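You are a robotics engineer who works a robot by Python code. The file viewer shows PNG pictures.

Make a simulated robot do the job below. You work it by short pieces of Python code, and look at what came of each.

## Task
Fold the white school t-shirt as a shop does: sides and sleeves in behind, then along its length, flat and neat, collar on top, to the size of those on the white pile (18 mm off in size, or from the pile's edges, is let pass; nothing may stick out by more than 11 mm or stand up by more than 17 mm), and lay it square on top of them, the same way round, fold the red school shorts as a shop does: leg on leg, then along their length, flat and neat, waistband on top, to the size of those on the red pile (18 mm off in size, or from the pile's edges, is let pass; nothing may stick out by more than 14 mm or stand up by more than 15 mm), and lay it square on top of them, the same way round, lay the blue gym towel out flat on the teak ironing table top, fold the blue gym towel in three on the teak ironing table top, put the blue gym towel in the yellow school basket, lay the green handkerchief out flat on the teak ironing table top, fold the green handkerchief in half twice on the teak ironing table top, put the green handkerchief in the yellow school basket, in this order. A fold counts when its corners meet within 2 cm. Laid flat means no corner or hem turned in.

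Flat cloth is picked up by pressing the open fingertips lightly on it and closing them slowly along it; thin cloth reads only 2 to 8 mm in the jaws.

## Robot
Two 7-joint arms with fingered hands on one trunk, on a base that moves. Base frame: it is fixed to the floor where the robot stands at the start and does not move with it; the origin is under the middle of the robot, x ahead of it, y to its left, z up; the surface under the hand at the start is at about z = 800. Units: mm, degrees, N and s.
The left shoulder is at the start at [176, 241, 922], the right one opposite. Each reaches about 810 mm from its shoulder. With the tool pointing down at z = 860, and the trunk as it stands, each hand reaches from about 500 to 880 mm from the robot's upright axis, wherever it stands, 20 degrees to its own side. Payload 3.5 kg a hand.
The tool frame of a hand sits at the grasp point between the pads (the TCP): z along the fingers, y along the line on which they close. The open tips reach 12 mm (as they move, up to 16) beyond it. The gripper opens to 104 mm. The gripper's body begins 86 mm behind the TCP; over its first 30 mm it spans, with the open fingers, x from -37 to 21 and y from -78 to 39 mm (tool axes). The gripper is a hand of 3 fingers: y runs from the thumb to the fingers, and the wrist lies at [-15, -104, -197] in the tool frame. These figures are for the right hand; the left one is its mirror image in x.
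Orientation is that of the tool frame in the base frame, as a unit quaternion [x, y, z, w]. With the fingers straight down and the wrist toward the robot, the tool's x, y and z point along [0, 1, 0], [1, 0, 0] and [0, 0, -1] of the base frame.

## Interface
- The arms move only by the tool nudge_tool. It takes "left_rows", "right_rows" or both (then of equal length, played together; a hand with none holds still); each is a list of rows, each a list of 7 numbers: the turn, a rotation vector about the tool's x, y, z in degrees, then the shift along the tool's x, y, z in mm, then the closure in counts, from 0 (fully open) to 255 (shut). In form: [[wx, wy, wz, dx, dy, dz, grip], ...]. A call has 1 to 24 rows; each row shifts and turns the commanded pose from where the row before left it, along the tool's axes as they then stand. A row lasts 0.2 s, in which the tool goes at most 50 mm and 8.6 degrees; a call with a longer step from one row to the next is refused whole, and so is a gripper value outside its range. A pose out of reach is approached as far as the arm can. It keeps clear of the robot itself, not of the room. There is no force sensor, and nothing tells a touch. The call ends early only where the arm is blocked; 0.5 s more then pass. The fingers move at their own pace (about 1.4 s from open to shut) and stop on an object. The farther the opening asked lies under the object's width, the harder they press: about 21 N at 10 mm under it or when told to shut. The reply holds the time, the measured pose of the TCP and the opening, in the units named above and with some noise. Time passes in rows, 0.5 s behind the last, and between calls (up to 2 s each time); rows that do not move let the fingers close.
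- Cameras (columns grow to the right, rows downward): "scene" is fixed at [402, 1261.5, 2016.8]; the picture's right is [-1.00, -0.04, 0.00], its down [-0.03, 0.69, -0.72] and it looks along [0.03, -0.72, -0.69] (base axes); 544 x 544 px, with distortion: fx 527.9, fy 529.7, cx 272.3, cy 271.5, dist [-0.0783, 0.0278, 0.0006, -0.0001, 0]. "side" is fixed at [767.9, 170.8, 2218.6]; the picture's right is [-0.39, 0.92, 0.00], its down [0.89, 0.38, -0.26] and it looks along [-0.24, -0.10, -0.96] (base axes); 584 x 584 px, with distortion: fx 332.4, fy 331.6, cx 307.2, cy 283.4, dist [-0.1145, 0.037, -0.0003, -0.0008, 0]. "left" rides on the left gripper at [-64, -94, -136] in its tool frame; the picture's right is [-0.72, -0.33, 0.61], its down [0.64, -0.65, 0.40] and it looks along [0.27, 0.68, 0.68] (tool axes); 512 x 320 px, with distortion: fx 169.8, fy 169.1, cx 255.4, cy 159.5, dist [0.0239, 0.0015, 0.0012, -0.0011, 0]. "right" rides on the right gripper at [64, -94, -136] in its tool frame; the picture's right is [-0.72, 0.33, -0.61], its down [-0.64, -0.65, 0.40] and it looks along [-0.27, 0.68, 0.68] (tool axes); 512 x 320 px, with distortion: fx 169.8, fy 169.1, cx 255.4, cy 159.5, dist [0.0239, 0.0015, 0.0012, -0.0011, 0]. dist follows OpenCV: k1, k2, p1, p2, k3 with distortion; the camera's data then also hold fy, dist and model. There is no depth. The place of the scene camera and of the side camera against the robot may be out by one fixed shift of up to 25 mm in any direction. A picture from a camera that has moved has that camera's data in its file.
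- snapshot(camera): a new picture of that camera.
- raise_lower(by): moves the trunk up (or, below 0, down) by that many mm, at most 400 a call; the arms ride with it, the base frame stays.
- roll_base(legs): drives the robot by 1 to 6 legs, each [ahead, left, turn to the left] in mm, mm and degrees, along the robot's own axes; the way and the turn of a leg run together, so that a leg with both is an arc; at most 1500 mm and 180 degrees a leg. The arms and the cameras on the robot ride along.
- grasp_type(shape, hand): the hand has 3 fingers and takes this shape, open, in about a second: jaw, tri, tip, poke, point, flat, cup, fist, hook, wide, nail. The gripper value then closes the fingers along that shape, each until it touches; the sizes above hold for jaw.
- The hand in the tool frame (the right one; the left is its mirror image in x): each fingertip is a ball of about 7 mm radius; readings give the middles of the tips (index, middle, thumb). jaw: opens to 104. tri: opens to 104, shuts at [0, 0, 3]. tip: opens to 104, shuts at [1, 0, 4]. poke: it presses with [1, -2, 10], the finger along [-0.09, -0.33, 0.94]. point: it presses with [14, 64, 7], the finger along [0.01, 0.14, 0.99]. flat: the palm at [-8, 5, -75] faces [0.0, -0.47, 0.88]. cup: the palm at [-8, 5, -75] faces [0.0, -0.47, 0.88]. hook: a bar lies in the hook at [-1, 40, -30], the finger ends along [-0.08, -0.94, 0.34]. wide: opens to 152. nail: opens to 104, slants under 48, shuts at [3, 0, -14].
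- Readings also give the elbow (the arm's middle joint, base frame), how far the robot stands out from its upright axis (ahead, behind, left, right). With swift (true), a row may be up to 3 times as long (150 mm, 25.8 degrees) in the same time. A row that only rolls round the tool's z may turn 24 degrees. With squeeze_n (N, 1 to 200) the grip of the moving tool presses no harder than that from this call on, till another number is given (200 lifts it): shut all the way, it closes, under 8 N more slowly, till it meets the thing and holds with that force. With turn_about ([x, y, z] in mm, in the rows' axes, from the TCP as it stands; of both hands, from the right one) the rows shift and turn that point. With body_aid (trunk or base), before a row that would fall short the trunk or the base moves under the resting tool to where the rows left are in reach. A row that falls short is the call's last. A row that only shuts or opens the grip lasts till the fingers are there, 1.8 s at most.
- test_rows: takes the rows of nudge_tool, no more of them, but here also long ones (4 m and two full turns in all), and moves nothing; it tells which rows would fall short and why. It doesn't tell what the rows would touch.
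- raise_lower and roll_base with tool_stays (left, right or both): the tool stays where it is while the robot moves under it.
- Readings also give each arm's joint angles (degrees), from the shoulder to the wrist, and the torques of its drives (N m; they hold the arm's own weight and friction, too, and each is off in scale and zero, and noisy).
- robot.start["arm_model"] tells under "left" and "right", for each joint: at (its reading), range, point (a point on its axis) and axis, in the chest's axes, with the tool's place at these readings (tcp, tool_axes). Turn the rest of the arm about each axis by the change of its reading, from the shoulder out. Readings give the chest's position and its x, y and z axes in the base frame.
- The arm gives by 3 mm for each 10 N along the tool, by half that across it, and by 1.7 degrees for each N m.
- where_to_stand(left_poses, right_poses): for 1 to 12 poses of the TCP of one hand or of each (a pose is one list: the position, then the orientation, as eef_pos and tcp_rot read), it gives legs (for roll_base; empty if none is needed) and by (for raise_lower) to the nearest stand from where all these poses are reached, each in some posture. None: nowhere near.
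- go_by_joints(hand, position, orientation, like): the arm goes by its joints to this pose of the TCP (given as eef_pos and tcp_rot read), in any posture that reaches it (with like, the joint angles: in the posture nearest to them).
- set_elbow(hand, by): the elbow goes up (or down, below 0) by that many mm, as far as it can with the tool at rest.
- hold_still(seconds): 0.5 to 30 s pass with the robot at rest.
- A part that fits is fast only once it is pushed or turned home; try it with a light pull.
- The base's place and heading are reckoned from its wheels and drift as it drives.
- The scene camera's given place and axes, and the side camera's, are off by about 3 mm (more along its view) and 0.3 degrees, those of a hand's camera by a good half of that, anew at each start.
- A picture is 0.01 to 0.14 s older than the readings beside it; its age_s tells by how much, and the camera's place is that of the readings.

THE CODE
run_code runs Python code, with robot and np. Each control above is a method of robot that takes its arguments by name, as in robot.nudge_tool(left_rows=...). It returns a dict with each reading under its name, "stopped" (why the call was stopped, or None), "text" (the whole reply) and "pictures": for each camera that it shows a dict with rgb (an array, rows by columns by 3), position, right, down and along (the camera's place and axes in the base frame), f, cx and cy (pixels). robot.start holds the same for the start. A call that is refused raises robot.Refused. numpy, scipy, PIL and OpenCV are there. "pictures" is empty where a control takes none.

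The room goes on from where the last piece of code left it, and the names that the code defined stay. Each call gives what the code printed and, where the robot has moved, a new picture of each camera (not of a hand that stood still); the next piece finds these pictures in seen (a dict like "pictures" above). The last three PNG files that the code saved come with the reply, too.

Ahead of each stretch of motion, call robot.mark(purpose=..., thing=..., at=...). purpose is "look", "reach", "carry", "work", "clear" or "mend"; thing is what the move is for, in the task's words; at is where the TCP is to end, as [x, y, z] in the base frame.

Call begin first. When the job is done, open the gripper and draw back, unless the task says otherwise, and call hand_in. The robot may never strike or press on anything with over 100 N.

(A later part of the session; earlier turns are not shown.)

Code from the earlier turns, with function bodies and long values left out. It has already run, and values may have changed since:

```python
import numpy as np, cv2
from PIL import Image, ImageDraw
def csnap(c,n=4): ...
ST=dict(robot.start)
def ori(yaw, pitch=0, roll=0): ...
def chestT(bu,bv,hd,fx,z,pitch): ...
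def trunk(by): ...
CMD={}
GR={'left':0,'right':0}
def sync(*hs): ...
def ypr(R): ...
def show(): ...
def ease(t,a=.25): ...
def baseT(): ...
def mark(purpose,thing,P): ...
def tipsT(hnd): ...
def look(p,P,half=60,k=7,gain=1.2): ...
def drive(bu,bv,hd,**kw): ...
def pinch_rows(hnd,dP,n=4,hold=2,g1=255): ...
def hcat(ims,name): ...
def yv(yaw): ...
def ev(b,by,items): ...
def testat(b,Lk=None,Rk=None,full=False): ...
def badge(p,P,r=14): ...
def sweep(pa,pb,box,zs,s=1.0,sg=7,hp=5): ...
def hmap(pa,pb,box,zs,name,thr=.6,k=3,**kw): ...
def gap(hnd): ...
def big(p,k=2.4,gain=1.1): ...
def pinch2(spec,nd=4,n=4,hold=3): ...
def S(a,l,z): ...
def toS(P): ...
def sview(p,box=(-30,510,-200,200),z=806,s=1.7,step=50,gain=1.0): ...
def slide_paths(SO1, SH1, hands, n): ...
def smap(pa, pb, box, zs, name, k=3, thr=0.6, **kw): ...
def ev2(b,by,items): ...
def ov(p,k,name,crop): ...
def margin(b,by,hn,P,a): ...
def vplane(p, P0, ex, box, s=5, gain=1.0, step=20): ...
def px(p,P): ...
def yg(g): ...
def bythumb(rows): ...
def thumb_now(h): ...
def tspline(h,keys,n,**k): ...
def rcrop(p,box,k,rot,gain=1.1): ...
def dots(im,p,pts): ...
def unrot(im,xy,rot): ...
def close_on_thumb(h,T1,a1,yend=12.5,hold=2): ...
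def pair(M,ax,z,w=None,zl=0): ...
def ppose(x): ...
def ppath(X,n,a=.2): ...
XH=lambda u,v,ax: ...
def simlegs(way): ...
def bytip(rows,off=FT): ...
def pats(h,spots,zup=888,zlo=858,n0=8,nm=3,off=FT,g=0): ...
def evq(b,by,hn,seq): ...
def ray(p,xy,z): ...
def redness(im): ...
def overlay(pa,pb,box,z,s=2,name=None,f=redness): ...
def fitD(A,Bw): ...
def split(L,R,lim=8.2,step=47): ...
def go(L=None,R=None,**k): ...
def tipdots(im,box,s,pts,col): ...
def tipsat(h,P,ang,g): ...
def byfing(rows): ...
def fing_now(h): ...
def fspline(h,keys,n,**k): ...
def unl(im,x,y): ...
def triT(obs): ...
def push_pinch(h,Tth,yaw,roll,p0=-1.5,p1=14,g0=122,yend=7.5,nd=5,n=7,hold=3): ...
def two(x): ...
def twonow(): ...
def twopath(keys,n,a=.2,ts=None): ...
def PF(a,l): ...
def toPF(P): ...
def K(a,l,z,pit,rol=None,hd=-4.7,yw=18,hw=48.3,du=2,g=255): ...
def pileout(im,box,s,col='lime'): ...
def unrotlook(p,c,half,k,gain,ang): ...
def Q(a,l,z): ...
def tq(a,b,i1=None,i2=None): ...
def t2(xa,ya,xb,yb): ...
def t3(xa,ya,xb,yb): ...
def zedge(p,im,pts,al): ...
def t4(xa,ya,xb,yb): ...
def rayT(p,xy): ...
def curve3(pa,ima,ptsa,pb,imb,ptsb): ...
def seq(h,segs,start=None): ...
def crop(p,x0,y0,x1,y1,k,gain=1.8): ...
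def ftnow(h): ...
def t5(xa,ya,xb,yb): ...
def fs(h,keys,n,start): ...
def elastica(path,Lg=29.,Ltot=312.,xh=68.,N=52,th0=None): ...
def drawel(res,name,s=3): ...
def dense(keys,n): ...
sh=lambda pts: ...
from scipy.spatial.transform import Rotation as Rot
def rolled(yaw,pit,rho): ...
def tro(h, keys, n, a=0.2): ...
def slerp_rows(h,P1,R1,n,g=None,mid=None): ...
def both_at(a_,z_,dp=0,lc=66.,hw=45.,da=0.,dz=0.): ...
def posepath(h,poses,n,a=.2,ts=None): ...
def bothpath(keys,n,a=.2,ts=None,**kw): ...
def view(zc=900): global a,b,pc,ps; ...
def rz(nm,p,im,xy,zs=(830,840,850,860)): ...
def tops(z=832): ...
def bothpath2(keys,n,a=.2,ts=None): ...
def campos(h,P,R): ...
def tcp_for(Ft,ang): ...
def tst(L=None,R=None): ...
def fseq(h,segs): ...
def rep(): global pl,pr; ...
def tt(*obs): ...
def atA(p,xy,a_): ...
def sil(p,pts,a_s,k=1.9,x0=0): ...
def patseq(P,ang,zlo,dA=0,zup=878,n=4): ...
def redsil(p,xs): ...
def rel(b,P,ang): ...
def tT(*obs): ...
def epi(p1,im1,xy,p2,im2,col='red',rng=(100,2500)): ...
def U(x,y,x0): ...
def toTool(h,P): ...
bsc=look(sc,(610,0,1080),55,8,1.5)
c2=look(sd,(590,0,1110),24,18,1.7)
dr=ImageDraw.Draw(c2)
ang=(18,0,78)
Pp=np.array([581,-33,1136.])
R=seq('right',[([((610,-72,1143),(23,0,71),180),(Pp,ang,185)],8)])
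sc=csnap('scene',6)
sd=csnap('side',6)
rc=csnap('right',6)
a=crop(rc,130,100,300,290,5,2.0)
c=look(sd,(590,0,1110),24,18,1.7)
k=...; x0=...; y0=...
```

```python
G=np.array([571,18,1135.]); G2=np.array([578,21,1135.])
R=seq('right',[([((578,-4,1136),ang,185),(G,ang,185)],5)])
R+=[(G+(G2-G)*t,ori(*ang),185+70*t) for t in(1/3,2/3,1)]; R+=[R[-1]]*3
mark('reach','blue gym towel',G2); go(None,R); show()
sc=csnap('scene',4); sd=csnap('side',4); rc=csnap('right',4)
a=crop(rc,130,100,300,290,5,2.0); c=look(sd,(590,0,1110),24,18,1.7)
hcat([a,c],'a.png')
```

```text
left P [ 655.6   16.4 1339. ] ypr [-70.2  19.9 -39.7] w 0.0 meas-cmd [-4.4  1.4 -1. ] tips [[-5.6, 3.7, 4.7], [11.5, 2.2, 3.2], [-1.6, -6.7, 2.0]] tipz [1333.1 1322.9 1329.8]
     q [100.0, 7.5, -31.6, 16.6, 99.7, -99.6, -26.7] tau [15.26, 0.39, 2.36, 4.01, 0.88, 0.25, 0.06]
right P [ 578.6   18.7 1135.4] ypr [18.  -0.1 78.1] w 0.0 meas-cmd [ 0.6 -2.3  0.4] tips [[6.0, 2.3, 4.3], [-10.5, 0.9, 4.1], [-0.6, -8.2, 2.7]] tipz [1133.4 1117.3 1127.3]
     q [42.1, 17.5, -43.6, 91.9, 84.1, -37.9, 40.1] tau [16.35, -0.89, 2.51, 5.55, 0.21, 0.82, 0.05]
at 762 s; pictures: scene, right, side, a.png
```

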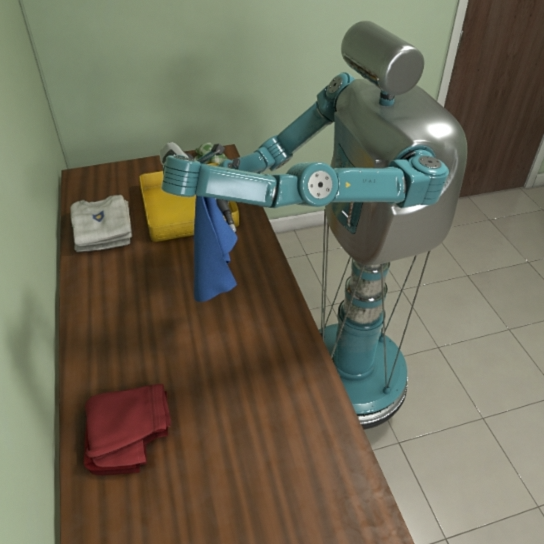

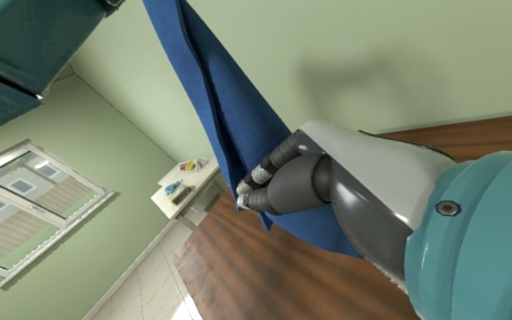

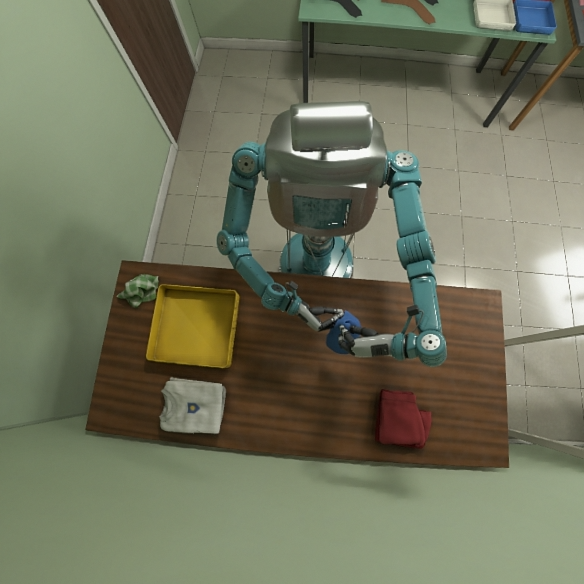

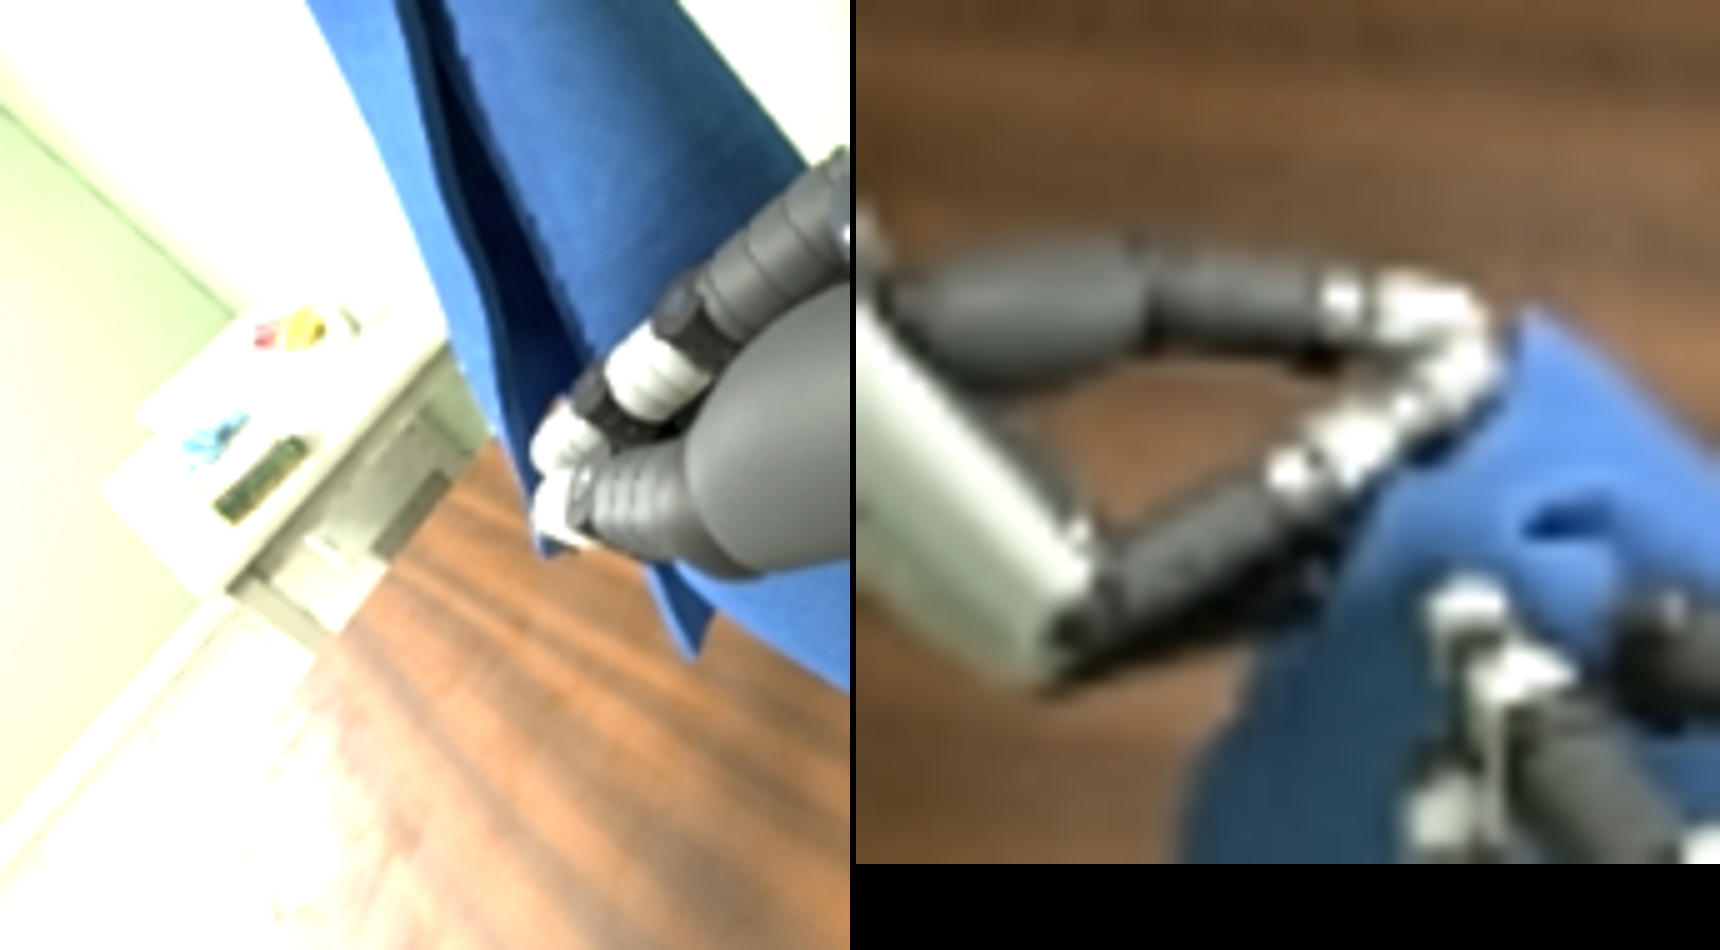

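```python
a2=(-16,0,78)
R=fseq_=None
keys=[(np.array([588,20,1135.])+[0,0,0],(8,0,78),200),(np.array([593,21,1134.]),a2,172)]
R=fspline('right',keys,9)
print(tst(None,R)); print(np.round(R[-1][0],1), campos('right',R[-1][0],R[-1][1]).round())
```

```text
every row is in reach
[ 568.8   24.4 1134.7] [ 445.  -65. 1226.]
at 764 s; pictures: scene, side
```

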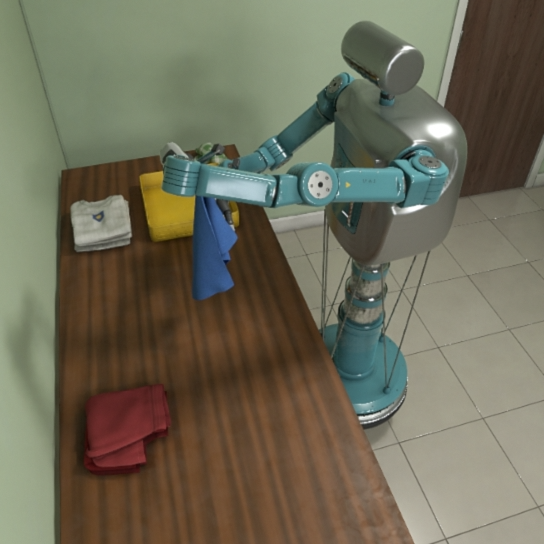

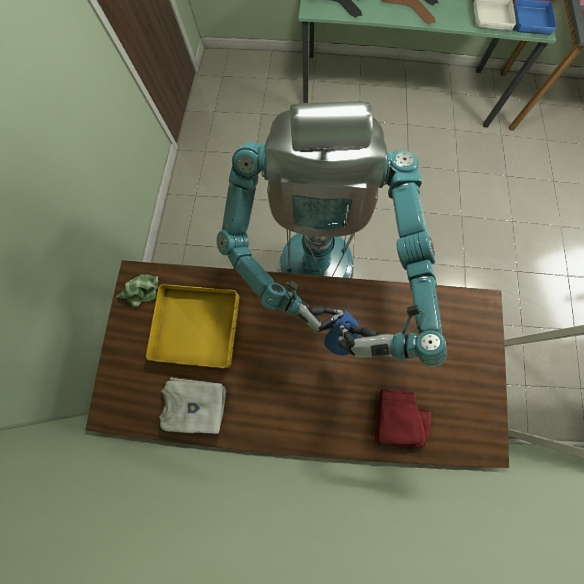

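```python
mark('mend','blue gym towel',R[-1][0]); go(None,R); show()
sc=csnap('scene',4); sd=csnap('side',4); rc=csnap('right',4)
a=crop(rc,150,100,320,290,5,2.0); c=look(sd,(590,0,1110),24,18,1.7)
hcat([a,c],'a.png')
```

```text
left P [ 655.7   16.3 1339.2] ypr [-70.2  19.9 -39.7] w 0.0 meas-cmd [-4.3  1.3 -0.8] tips [[-5.6, 3.7, 4.7], [11.5, 2.2, 3.2], [-1.6, -6.7, 2.0]] tipz [1333.3 1323.1 1330. ]
     q [100.2, 7.4, -31.6, 16.3, 99.7, -99.7, -26.8] tau [14.67, 0.68, 2.51, 4.09, 0.79, 0.3, -0.01]
right P [ 569.5   22.  1134.8] ypr [-16.3  -0.6  78.2] w 34.5 meas-cmd [ 0.7 -2.4  0.1] tips [[6.0, 23.3, 4.0], [-11.7, 24.4, 4.0], [0.5, -24.9, 2.7]] tipz [1132.8 1115.5 1127.8]
     q [21.0, 5.8, -40.4, 115.3, 2.2, -44.9, 97.1] tau [10.68, -3.25, 0.49, 6.03, -0.21, 1.23, -0.01]
at 767 s; pictures: scene, right, side, a.png
```

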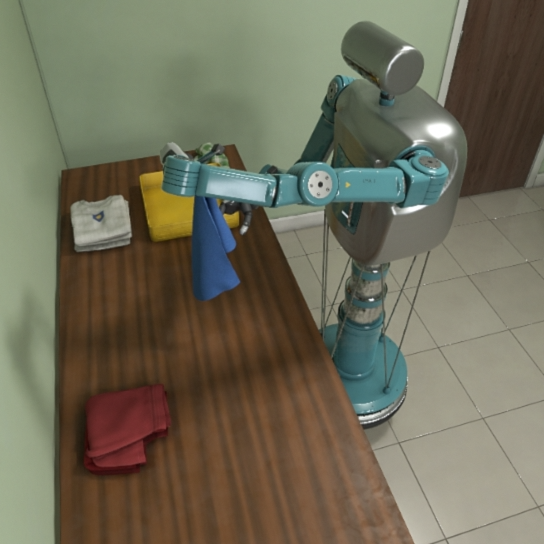

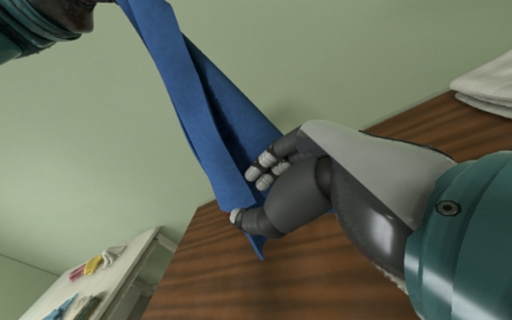

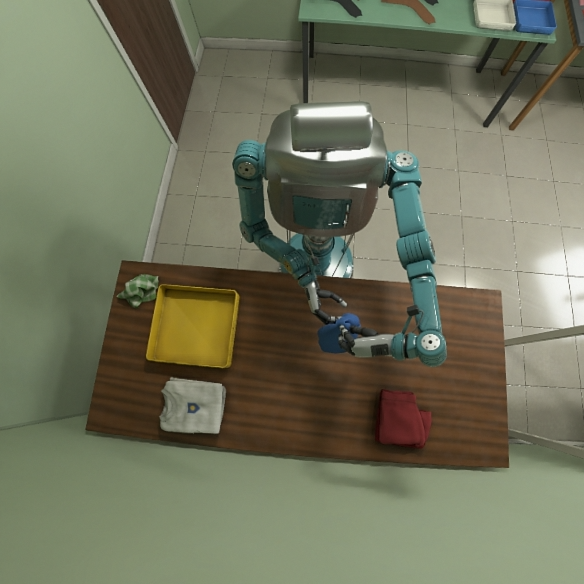

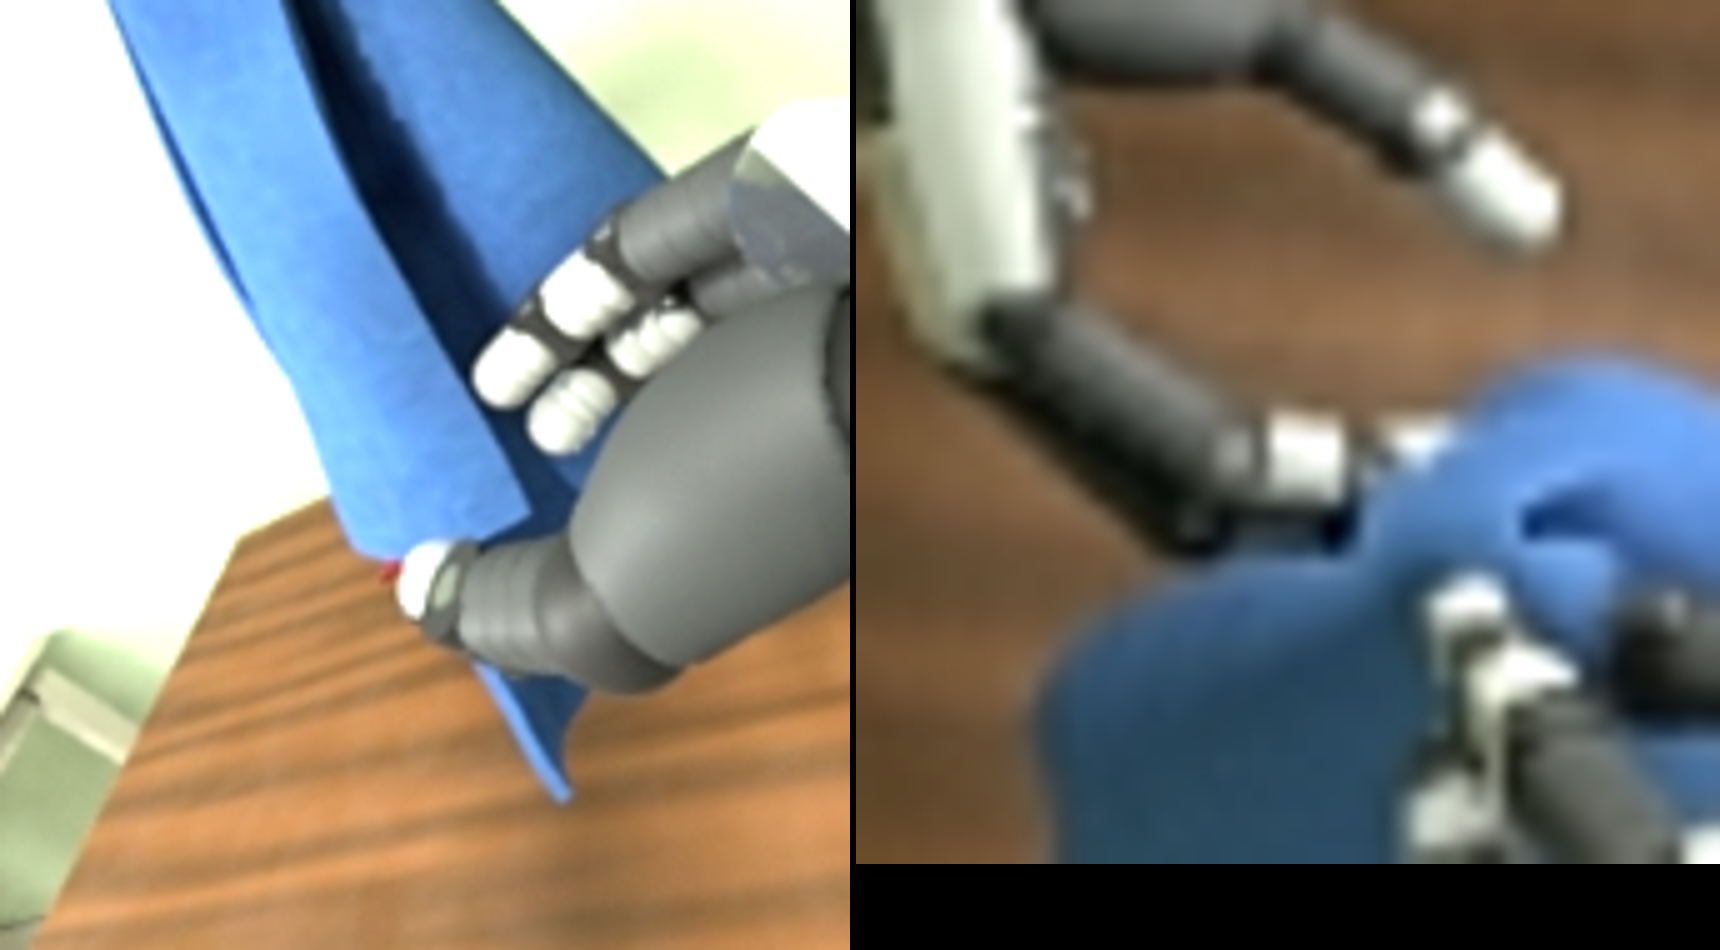

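```python
o,d=rayT(rc,unl(a,530,513)); o=np.array(o); d=np.array(d)/np.linalg.norm(d)
for t in range(160,240,10):
    P=o+t*d; print(t,P.round(),toTool('right',P).round(), np.linalg.norm(P-[655.7,16.3,1339]).round())
print('before',np.linalg.norm(np.array([585,0,1112])-[655.7,16.3,1339]))
print([np.round(t) for t in tipsT('right')])
b=look(sc,(580,20,1120),24,18,1.7); epi(rc,a,(530,513),sc,b)
lc=csnap('left',4)
hcat([b,crop(lc,200,200,360,320,6,1.6)],'a.png')
```

```text
160 [ 550.   10. 1136.] [ -2. -14. -18.] 229.0
170 [ 557.   15. 1131.] [ -6.  -9. -11.] 231.0
180 [ 563.   20. 1125.] [-11.  -4.  -3.] 233.0
190 [ 570.   25. 1119.] [-15.   1.   4.] 236.0
200 [ 576.   30. 1114.] [-19.   6.  12.] 239.0
210 [ 583.   35. 1108.] [-23.  11.  20.] 243.0
220 [ 590.   40. 1102.] [-27.  16.  27.] 247.0
230 [ 596.   45. 1097.] [-32.  21.  35.] 251.0
before 238.3131972845818
[array([ 593.,   21., 1140.]), array([ 593.,   17., 1122.]), array([ 546.,   31., 1135.])]
at 769 s; pictures: a.png
```

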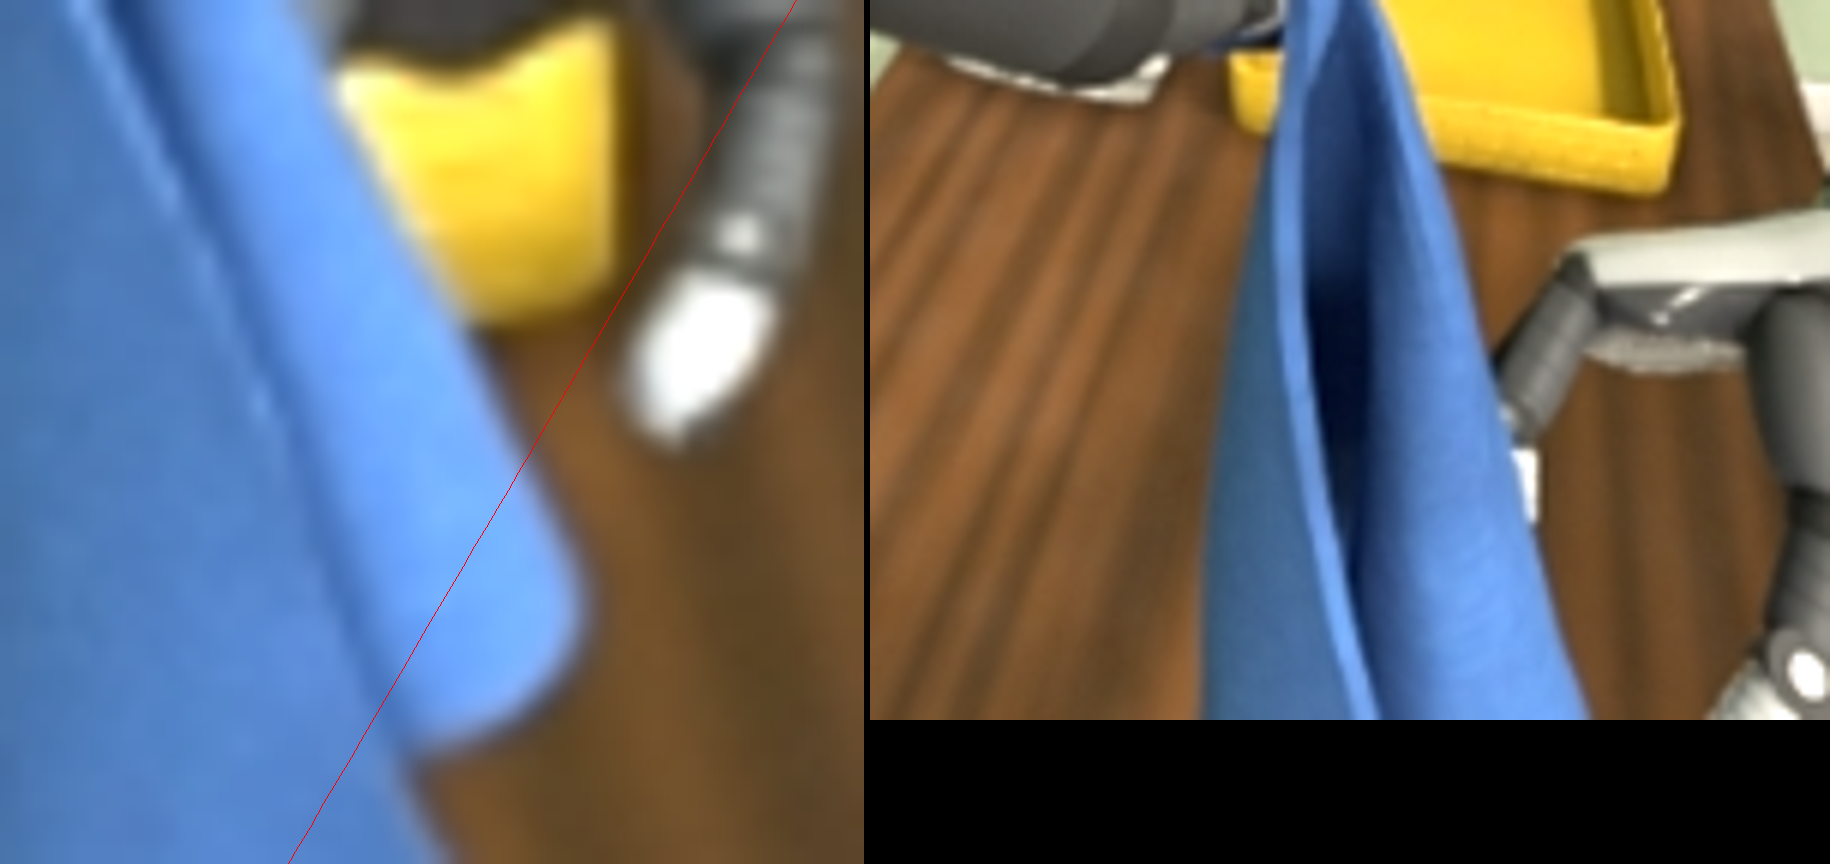

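```python
a3=(-25,0,78)
R=fspline('right',[(np.array([595,34,1134.]),(-21,0,78),172),(np.array([594,48,1133.]),a3,172)],5)
print(tst(None,R)); print(np.round(R[-1][0],1))
mark('mend','blue gym towel',R[-1][0]); go(None,R); show()
sc=csnap('scene',4); sd=csnap('side',4); rc=csnap('right',4)
a=crop(rc,150,100,320,290,5,2.0); c=look(sd,(590,20,1110),24,18,1.7)
hcat([a,c],'a.png')
```

```text
every row is in reach
[ 570.6   55.1 1133.7]
left P [ 655.8   16.5 1338.9] ypr [-70.2  19.9 -39.7] w 0.0 meas-cmd [-4.2  1.5 -1.1] tips [[-5.6, 3.7, 4.7], [11.5, 2.2, 3.2], [-1.6, -6.7, 2.0]] tipz [1333.  1322.8 1329.7]
     q [100.2, 7.4, -31.6, 16.2, 99.7, -99.7, -26.9] tau [15.3, 0.6, 2.51, 3.32, 0.85, 0.23, -0.01]
right P [ 571.6   54.3 1133.7] ypr [-25.9  -1.4  77.9] w 34.5 meas-cmd [ 0.9 -0.9 -0. ] tips [[6.0, 23.3, 4.0], [-11.7, 24.4, 4.0], [0.5, -24.9, 2.7]] tipz [1131.6 1114.3 1126.8]
     q [20.8, -1.5, -47.1, 111.5, -20.2, -49.9, 111.2] tau [11.29, -4.52, 0.35, 6.61, -0.26, 1.01, -0.01]
at 771 s; pictures: scene, right, side, a.png
```

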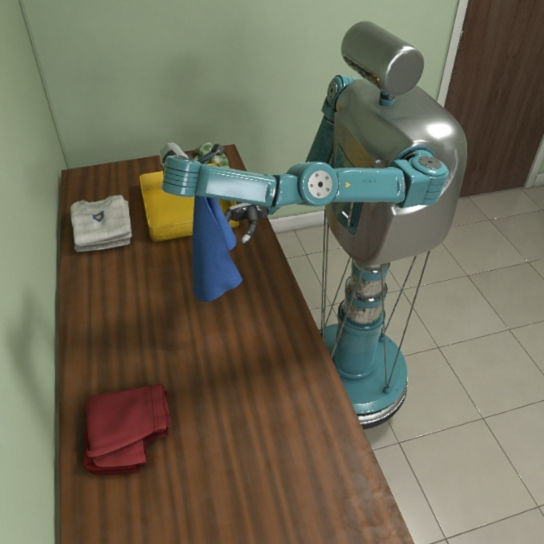

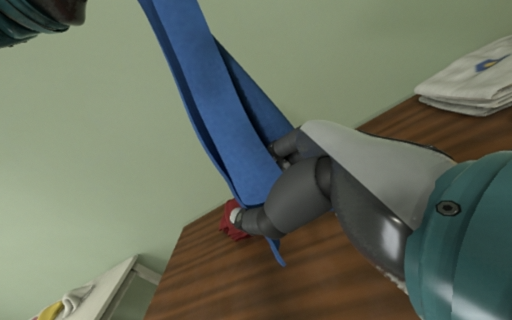

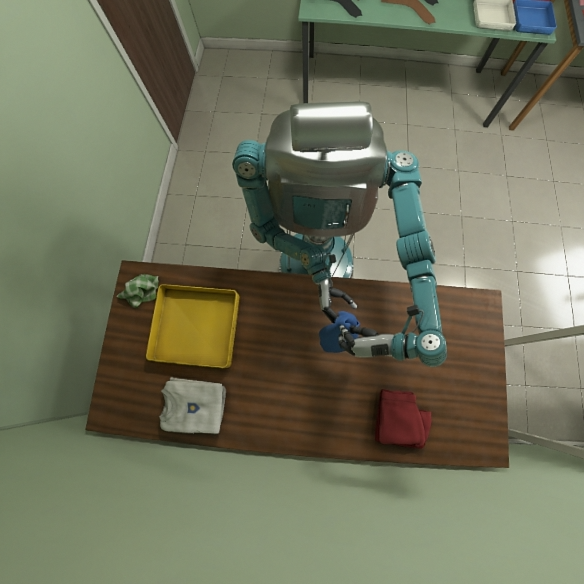

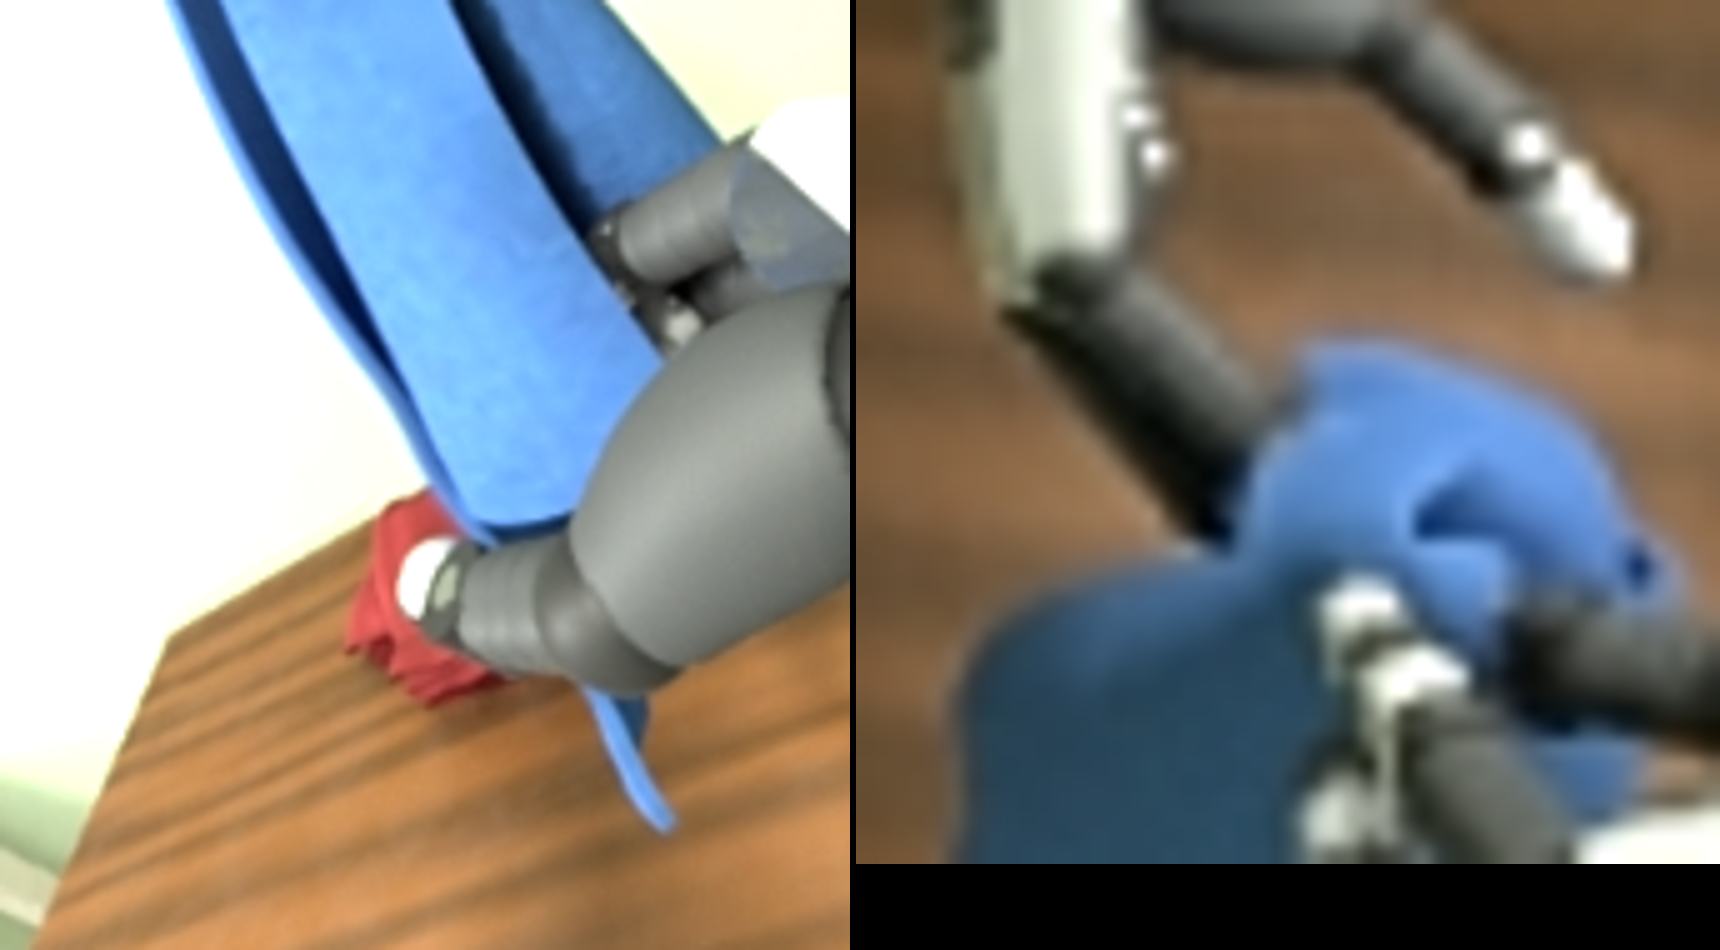

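```python
F0=fing_now('right'); F1=np.array([586,34,1134.])
R=byfing([(F0+(F1-F0)*min(1,t*1.5),ori(*a3),172+83*t) for t in(.25,.5,.75,1)]); R+=[R[-1]]*3
mark('reach','blue gym towel',R[-1][0]); go(None,R); show()
sc=csnap('scene',4); sd=csnap('side',4); rc=csnap('right',4)
a=crop(rc,150,100,320,290,5,2.0); c=look(sd,(590,20,1110),24,18,1.7)
hcat([a,c],'a.png')
```

```text
left P [ 655.7   16.7 1338.9] ypr [-70.2  19.9 -39.7] w 0.0 meas-cmd [-4.3  1.7 -1.1] tips [[-5.6, 3.7, 4.7], [11.5, 2.2, 3.2], [-1.6, -6.7, 2.0]] tipz [1333.  1322.8 1329.7]
     q [100.3, 7.4, -31.6, 16.0, 99.7, -99.7, -27.0] tau [14.9, 0.46, 2.57, 4.05, 0.91, 0.27, 0.06]
right P [ 578.    33.2 1136.4] ypr [-25.9  -1.4  77.9] w 0.0 meas-cmd [ 0.7 -1.1  1.7] tips [[7.3, 3.0, 6.0], [-10.9, 2.0, 4.2], [-0.4, -11.8, 4.8]] tipz [1135.3 1117.9 1128.1]
     q [21.2, 1.6, -45.1, 113.5, -16.4, -49.6, 110.1] tau [10.74, -4.75, 0.45, 6.44, -0.28, 0.96, 0.04]
at 773 s; pictures: scene, right, side, a.png
```

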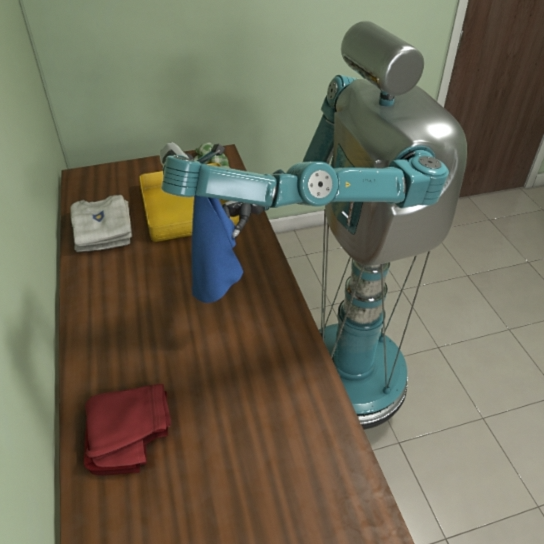

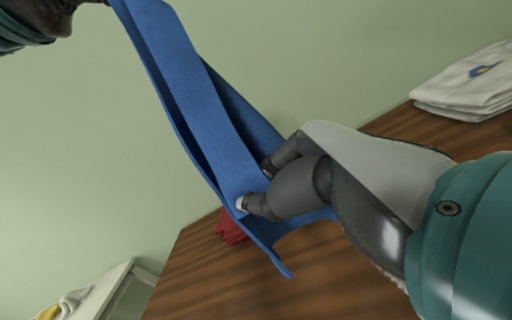

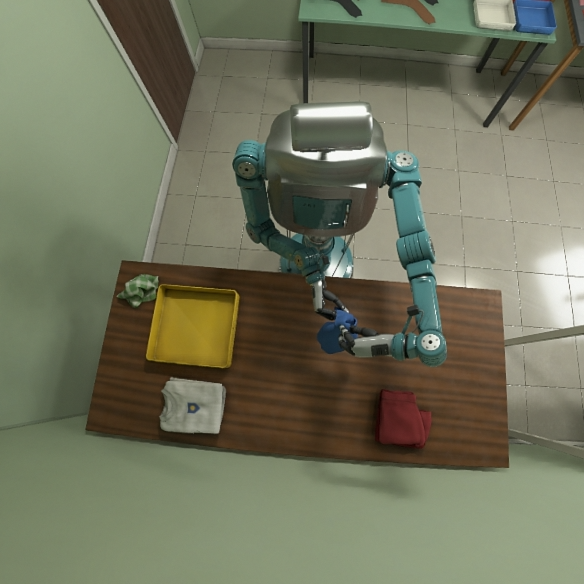

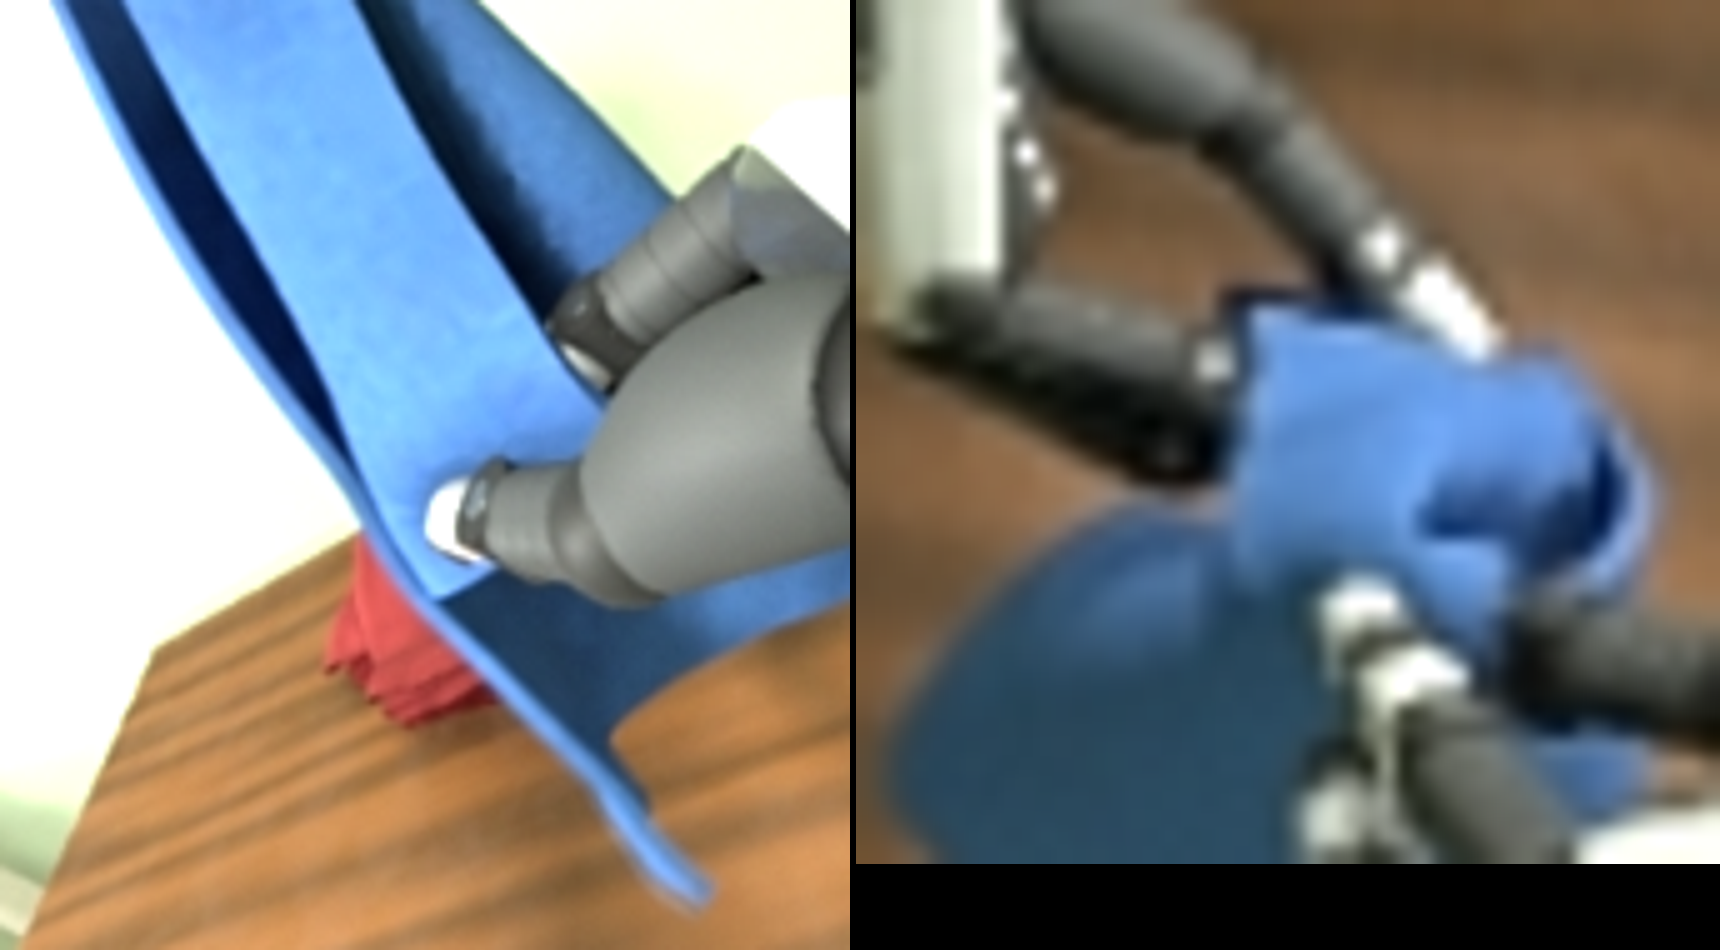

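```python
b=baseT()
for by in (380,280,200,120):
    ch=chestT(*b,*trunk(by)); print(by,np.round(ch[0]) if isinstance(ch,tuple) else ch)
print({k:v for k,v in ST.items() if 'chest' in k or 'stand' in k or 'out' in k})
```

```text
380 [  94.  -65. 1306.]
280 [ 129.  -65. 1207.]
200 [ 165.  -66. 1128.]
120 [ 201.  -66. 1049.]
{'stands out': [653.0, 240.0, 336.0, 307.0], 'chest position': [122.6, -22.0, 1310.5], 'chest axes': [[0.9617, 0.2676, -0.059], [-0.268, 0.9634, 0.0], [0.0569, 0.0158, 0.9983]], "left joints allow a turn about the tool's z of": [0.0, -90.0], "right joints allow a turn about the tool's z of": [20.0, -320.0]}
at 773 s; pictures: none, as the robot has not moved
```

```python
for bu,by in((94,380),(94,200),(40,200),(94,280)):
  for u,z in((450,1150),(520,1080),(650,930),(780,830)):
    ev2((bu,-65,0),by,[('left',(u,42,z),(-80,50,15)),('right',(u,-172,z),(0,-10,-8))]); print('    ^',u,z)
```

```text
(94, -65, 0) 380  | l e0 q[32, 66, -45, 123, 149, -32, -96] | r e0 q[98, 31, -86, 127, 74, -102, 91]
    ^ 450 1150
(94, -65, 0) 380  | l e0 q[32, 51, -45, 100, 143, -45, -101] | r e0 q[90, 30, -92, 113, 61, -92, 81]
    ^ 520 1080
(94, -65, 0) 380  | l e14 q[56, 16, -87, 17, 1, 76, 42] | r e0 q[75, 15, -97, 66, 52, -66, 62]
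    ^ 650 930
(94, -65, 0) 380  | l e135 q[59, 16, -101, 24, 16, 55, 35] | r e75 q[63, -11, -8, 4, -18, -37, 24]
    ^ 780 830
(94, -65, 0) 200  | l e0 q[76, 81, -44, 140, 151, -28, -60] | r e0 q[135, 28, -71, 119, 106, -113, 91]
    ^ 450 1150
(94, -65, 0) 200  | l e0 q[62, 70, -44, 127, 145, -32, -72] | r e0 q[121, 29, -76, 118, 88, -109, 84]
    ^ 520 1080
(94, -65, 0) 200  | l e0 q[54, 43, -44, 87, 139, -52, -95] | r e0 q[103, 26, -89, 98, 64, -90, 69]
    ^ 650 930
(94, -65, 0) 200  | l e25 q[79, 19, -95, 24, 7, 70, 49] | r e0 q[94, 7, -94, 48, 63, -67, 46]
    ^ 780 830
(40, -65, 0) 200  | l e0 q[76, 71, -44, 128, 143, -34, -56] | r e0 q[130, 28, -73, 111, 97, -113, 81]
    ^ 450 1150
(40, -65, 0) 200  | l e0 q[66, 60, -45, 114, 140, -39, -70] | r e0 q[120, 28, -79, 107, 83, -105, 74]
    ^ 520 1080
(40, -65, 0) 200  | l e0 q[62, 34, -44, 69, 137, -60, -98] | r e0 q[104, 21, -90, 82, 65, -85, 60]
    ^ 650 930
(40, -65, 0) 200  | l e59 q[72, 17, -56, 28, 147, -63, -120] | r e17 q[92, -14, -22, 4, 3, -57, 19]
    ^ 780 830
(94, -65, 0) 280  | l e0 q[53, 76, -45, 134, 152, -28, -80] | r e0 q[116, 30, -77, 125, 92, -109, 92]
    ^ 450 1150
(94, -65, 0) 280  | l e0 q[46, 62, -45, 117, 144, -37, -86] | r e0 q[106, 30, -84, 118, 76, -101, 83]
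    ^ 520 1080
(94, -65, 0) 280  | l e0 q[48, 32, -44, 63, 138, -62, -109] | r e0 q[90, 22, -94, 86, 57, -80, 67]
    ^ 650 930
(94, -65, 0) 280  | l e75 q[56, 14, -40, 27, 131, -64, -125] | r e18 q[78, -14, -19, 4, -4, -49, 22]
    ^ 780 830
at 773 s; pictures: none, as the robot has not moved
```

```python
def spread(PL1,aL1,PR1,aR1,n,slack=8,a=.2):
    PL0,RL0=CMD['left']; PR0,RR0=CMD['right']; PL1=np.array(PL1,float); PR1=np.array(PR1,float)
    d0=PL0-PR0; d1=PL1-PR1; l0,l1=np.linalg.norm(d0),np.linalg.norm(d1); ax=np.cross(d0,d1); th=np.arctan2(np.linalg.norm(ax),d0@d1); ax=ax/max(1e-9,np.linalg.norm(ax))
    RL1=ori(*aL1) if len(np.shape(aL1))==1 else aL1; RR1=ori(*aR1) if len(np.shape(aR1))==1 else aR1
    rl=Rot.from_matrix(RL0.T@RL1).as_rotvec(); rr=Rot.from_matrix(RR0.T@RR1).as_rotvec(); L=[];R=[]
    for t in ease(np.arange(1,n+1)/n,a):
        d=Rot.from_rotvec(ax*th*t).apply(d0)/l0*(l0+(l1-l0)*t-slack*np.sin(np.pi*t)**.7); m=(PL0+PR0)/2*(1-t)+(PL1+PR1)/2*t
        L.append((m+d/2,RL0@Rot.from_rotvec(rl*t).as_matrix(),GR['left'])); R.append((m-d/2,RR0@Rot.from_rotvec(rr*t).as_matrix(),GR['right']))
    return L,R
sync()
L,R=spread((540,35,1215),(-80,48,10),(540,-172,1200),(0,-5,-5),22)
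print(tst(L,R)); print(GR)
for i in (0,5,10,15,21): print(np.round(L[i][0]),np.round(ypr(L[i][1])),np.round(R[i][0]),np.round(ypr(R[i][1])), np.round(np.linalg.norm(campos('left',*L[i][:2])-campos('right',*R[i][:2]))), campos('left',*L[i][:2]).round(), campos('right',*R[i][:2]).round())
```

```text
every row is in reach
{'left': 255, 'right': 255}
[ 655.   17. 1339.] [-70.  20. -39.] [ 578.   31. 1136.] [-25.  -1.  77.] 341.0 [ 620.  148. 1453.] [ 443.  -38. 1229.]
[ 636.   32. 1326.] [-75.  28. -29.] [ 565.  -23. 1136.] [-16.   4.  60.] 323.0 [ 580.  169. 1424.] [ 444.  -71. 1257.]
[ 604.   45. 1295.] [-79.  36. -15.] [ 552.  -89. 1150.] [-10.   2.  36.] 305.0 [ 527.  189. 1365.] [ 450.  -97. 1294.]
[ 569.   45. 1253.] [-80.  43.  -1.] [ 544. -142. 1175.] [-5. -1. 13.] 298.0 [ 479.  193. 1290.] [ 456. -102. 1324.]
[ 540.   35. 1215.] [-80.  48.  10.] [ 540. -172. 1200.] [ 0. -5. -5.] 303.0 [ 446.  185. 1225.] [ 458.  -96. 1338.]
at 775 s; pictures: scene, side
```

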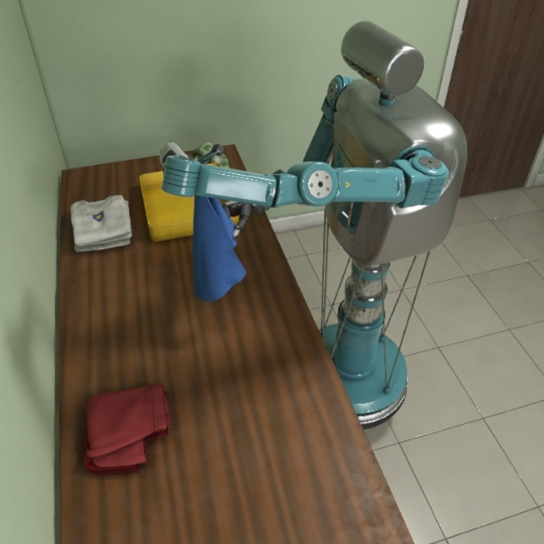

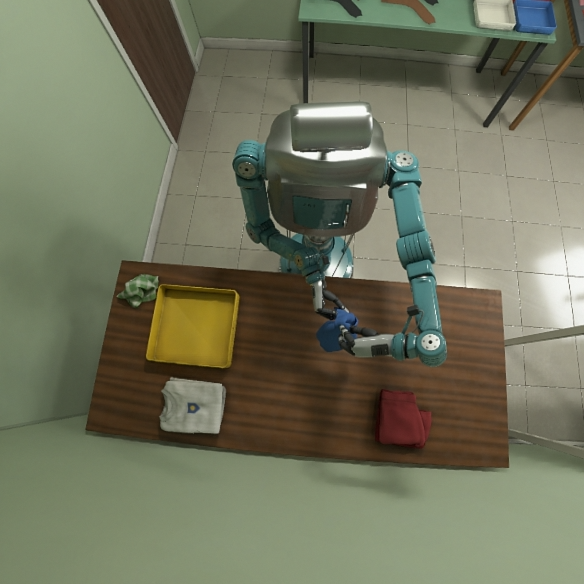

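```python
mark('work','blue gym towel',R[-1][0]); go(L,R); show(); print(ST['left_elbow'],ST['right_elbow'])
sc=csnap('scene',4); sd=csnap('side',4); rc=csnap('right',3); lc=csnap('left',3)
a=look(sc,(540,-70,1050),100,4,1.2); b=look(sd,(540,-70,1150),100,4,1.2)
hcat([a,b],'a.png')
hcat([big(lc,2,1.4),],'b.png'); hcat([big(rc,2,1.4),],'c.png')
```

```text
left P [ 541.2   34.8 1216.9] ypr [-80.   48.    9.6] w 0.0 meas-cmd [ 1.2 -0.2  1.9] tips [[-5.6, 3.7, 4.7], [11.5, 2.2, 3.2], [-1.6, -6.7, 2.0]] tipz [1208.6 1211.3 1203.4]
     q [35.5, 30.2, -10.0, 109.3, 104.4, -68.2, -50.5] tau [9.61, 3.42, 3.9, 3.45, 0.57, 0.7, 0.13]
right P [ 538.  -173.5 1199.1] ypr [-0.2 -4.9 -4.9] w 0.0 meas-cmd [-2.  -1.5 -0.9] tips [[6.6, 3.4, 3.3], [-11.5, -1.8, 2.8], [0.0, -8.2, 3.4]] tipz [1188.  1190.5 1189.4]
     q [90.1, 29.2, -67.5, 116.0, 62.3, -109.5, 74.1] tau [17.51, -0.09, 3.88, 0.4, -0.38, 0.0, 0.13]
[198.4, 402.9, 1103.7] [507.0, -295.1, 1308.2]
at 780 s; pictures: scene, right, left, side, a.png, b.png, c.png
```

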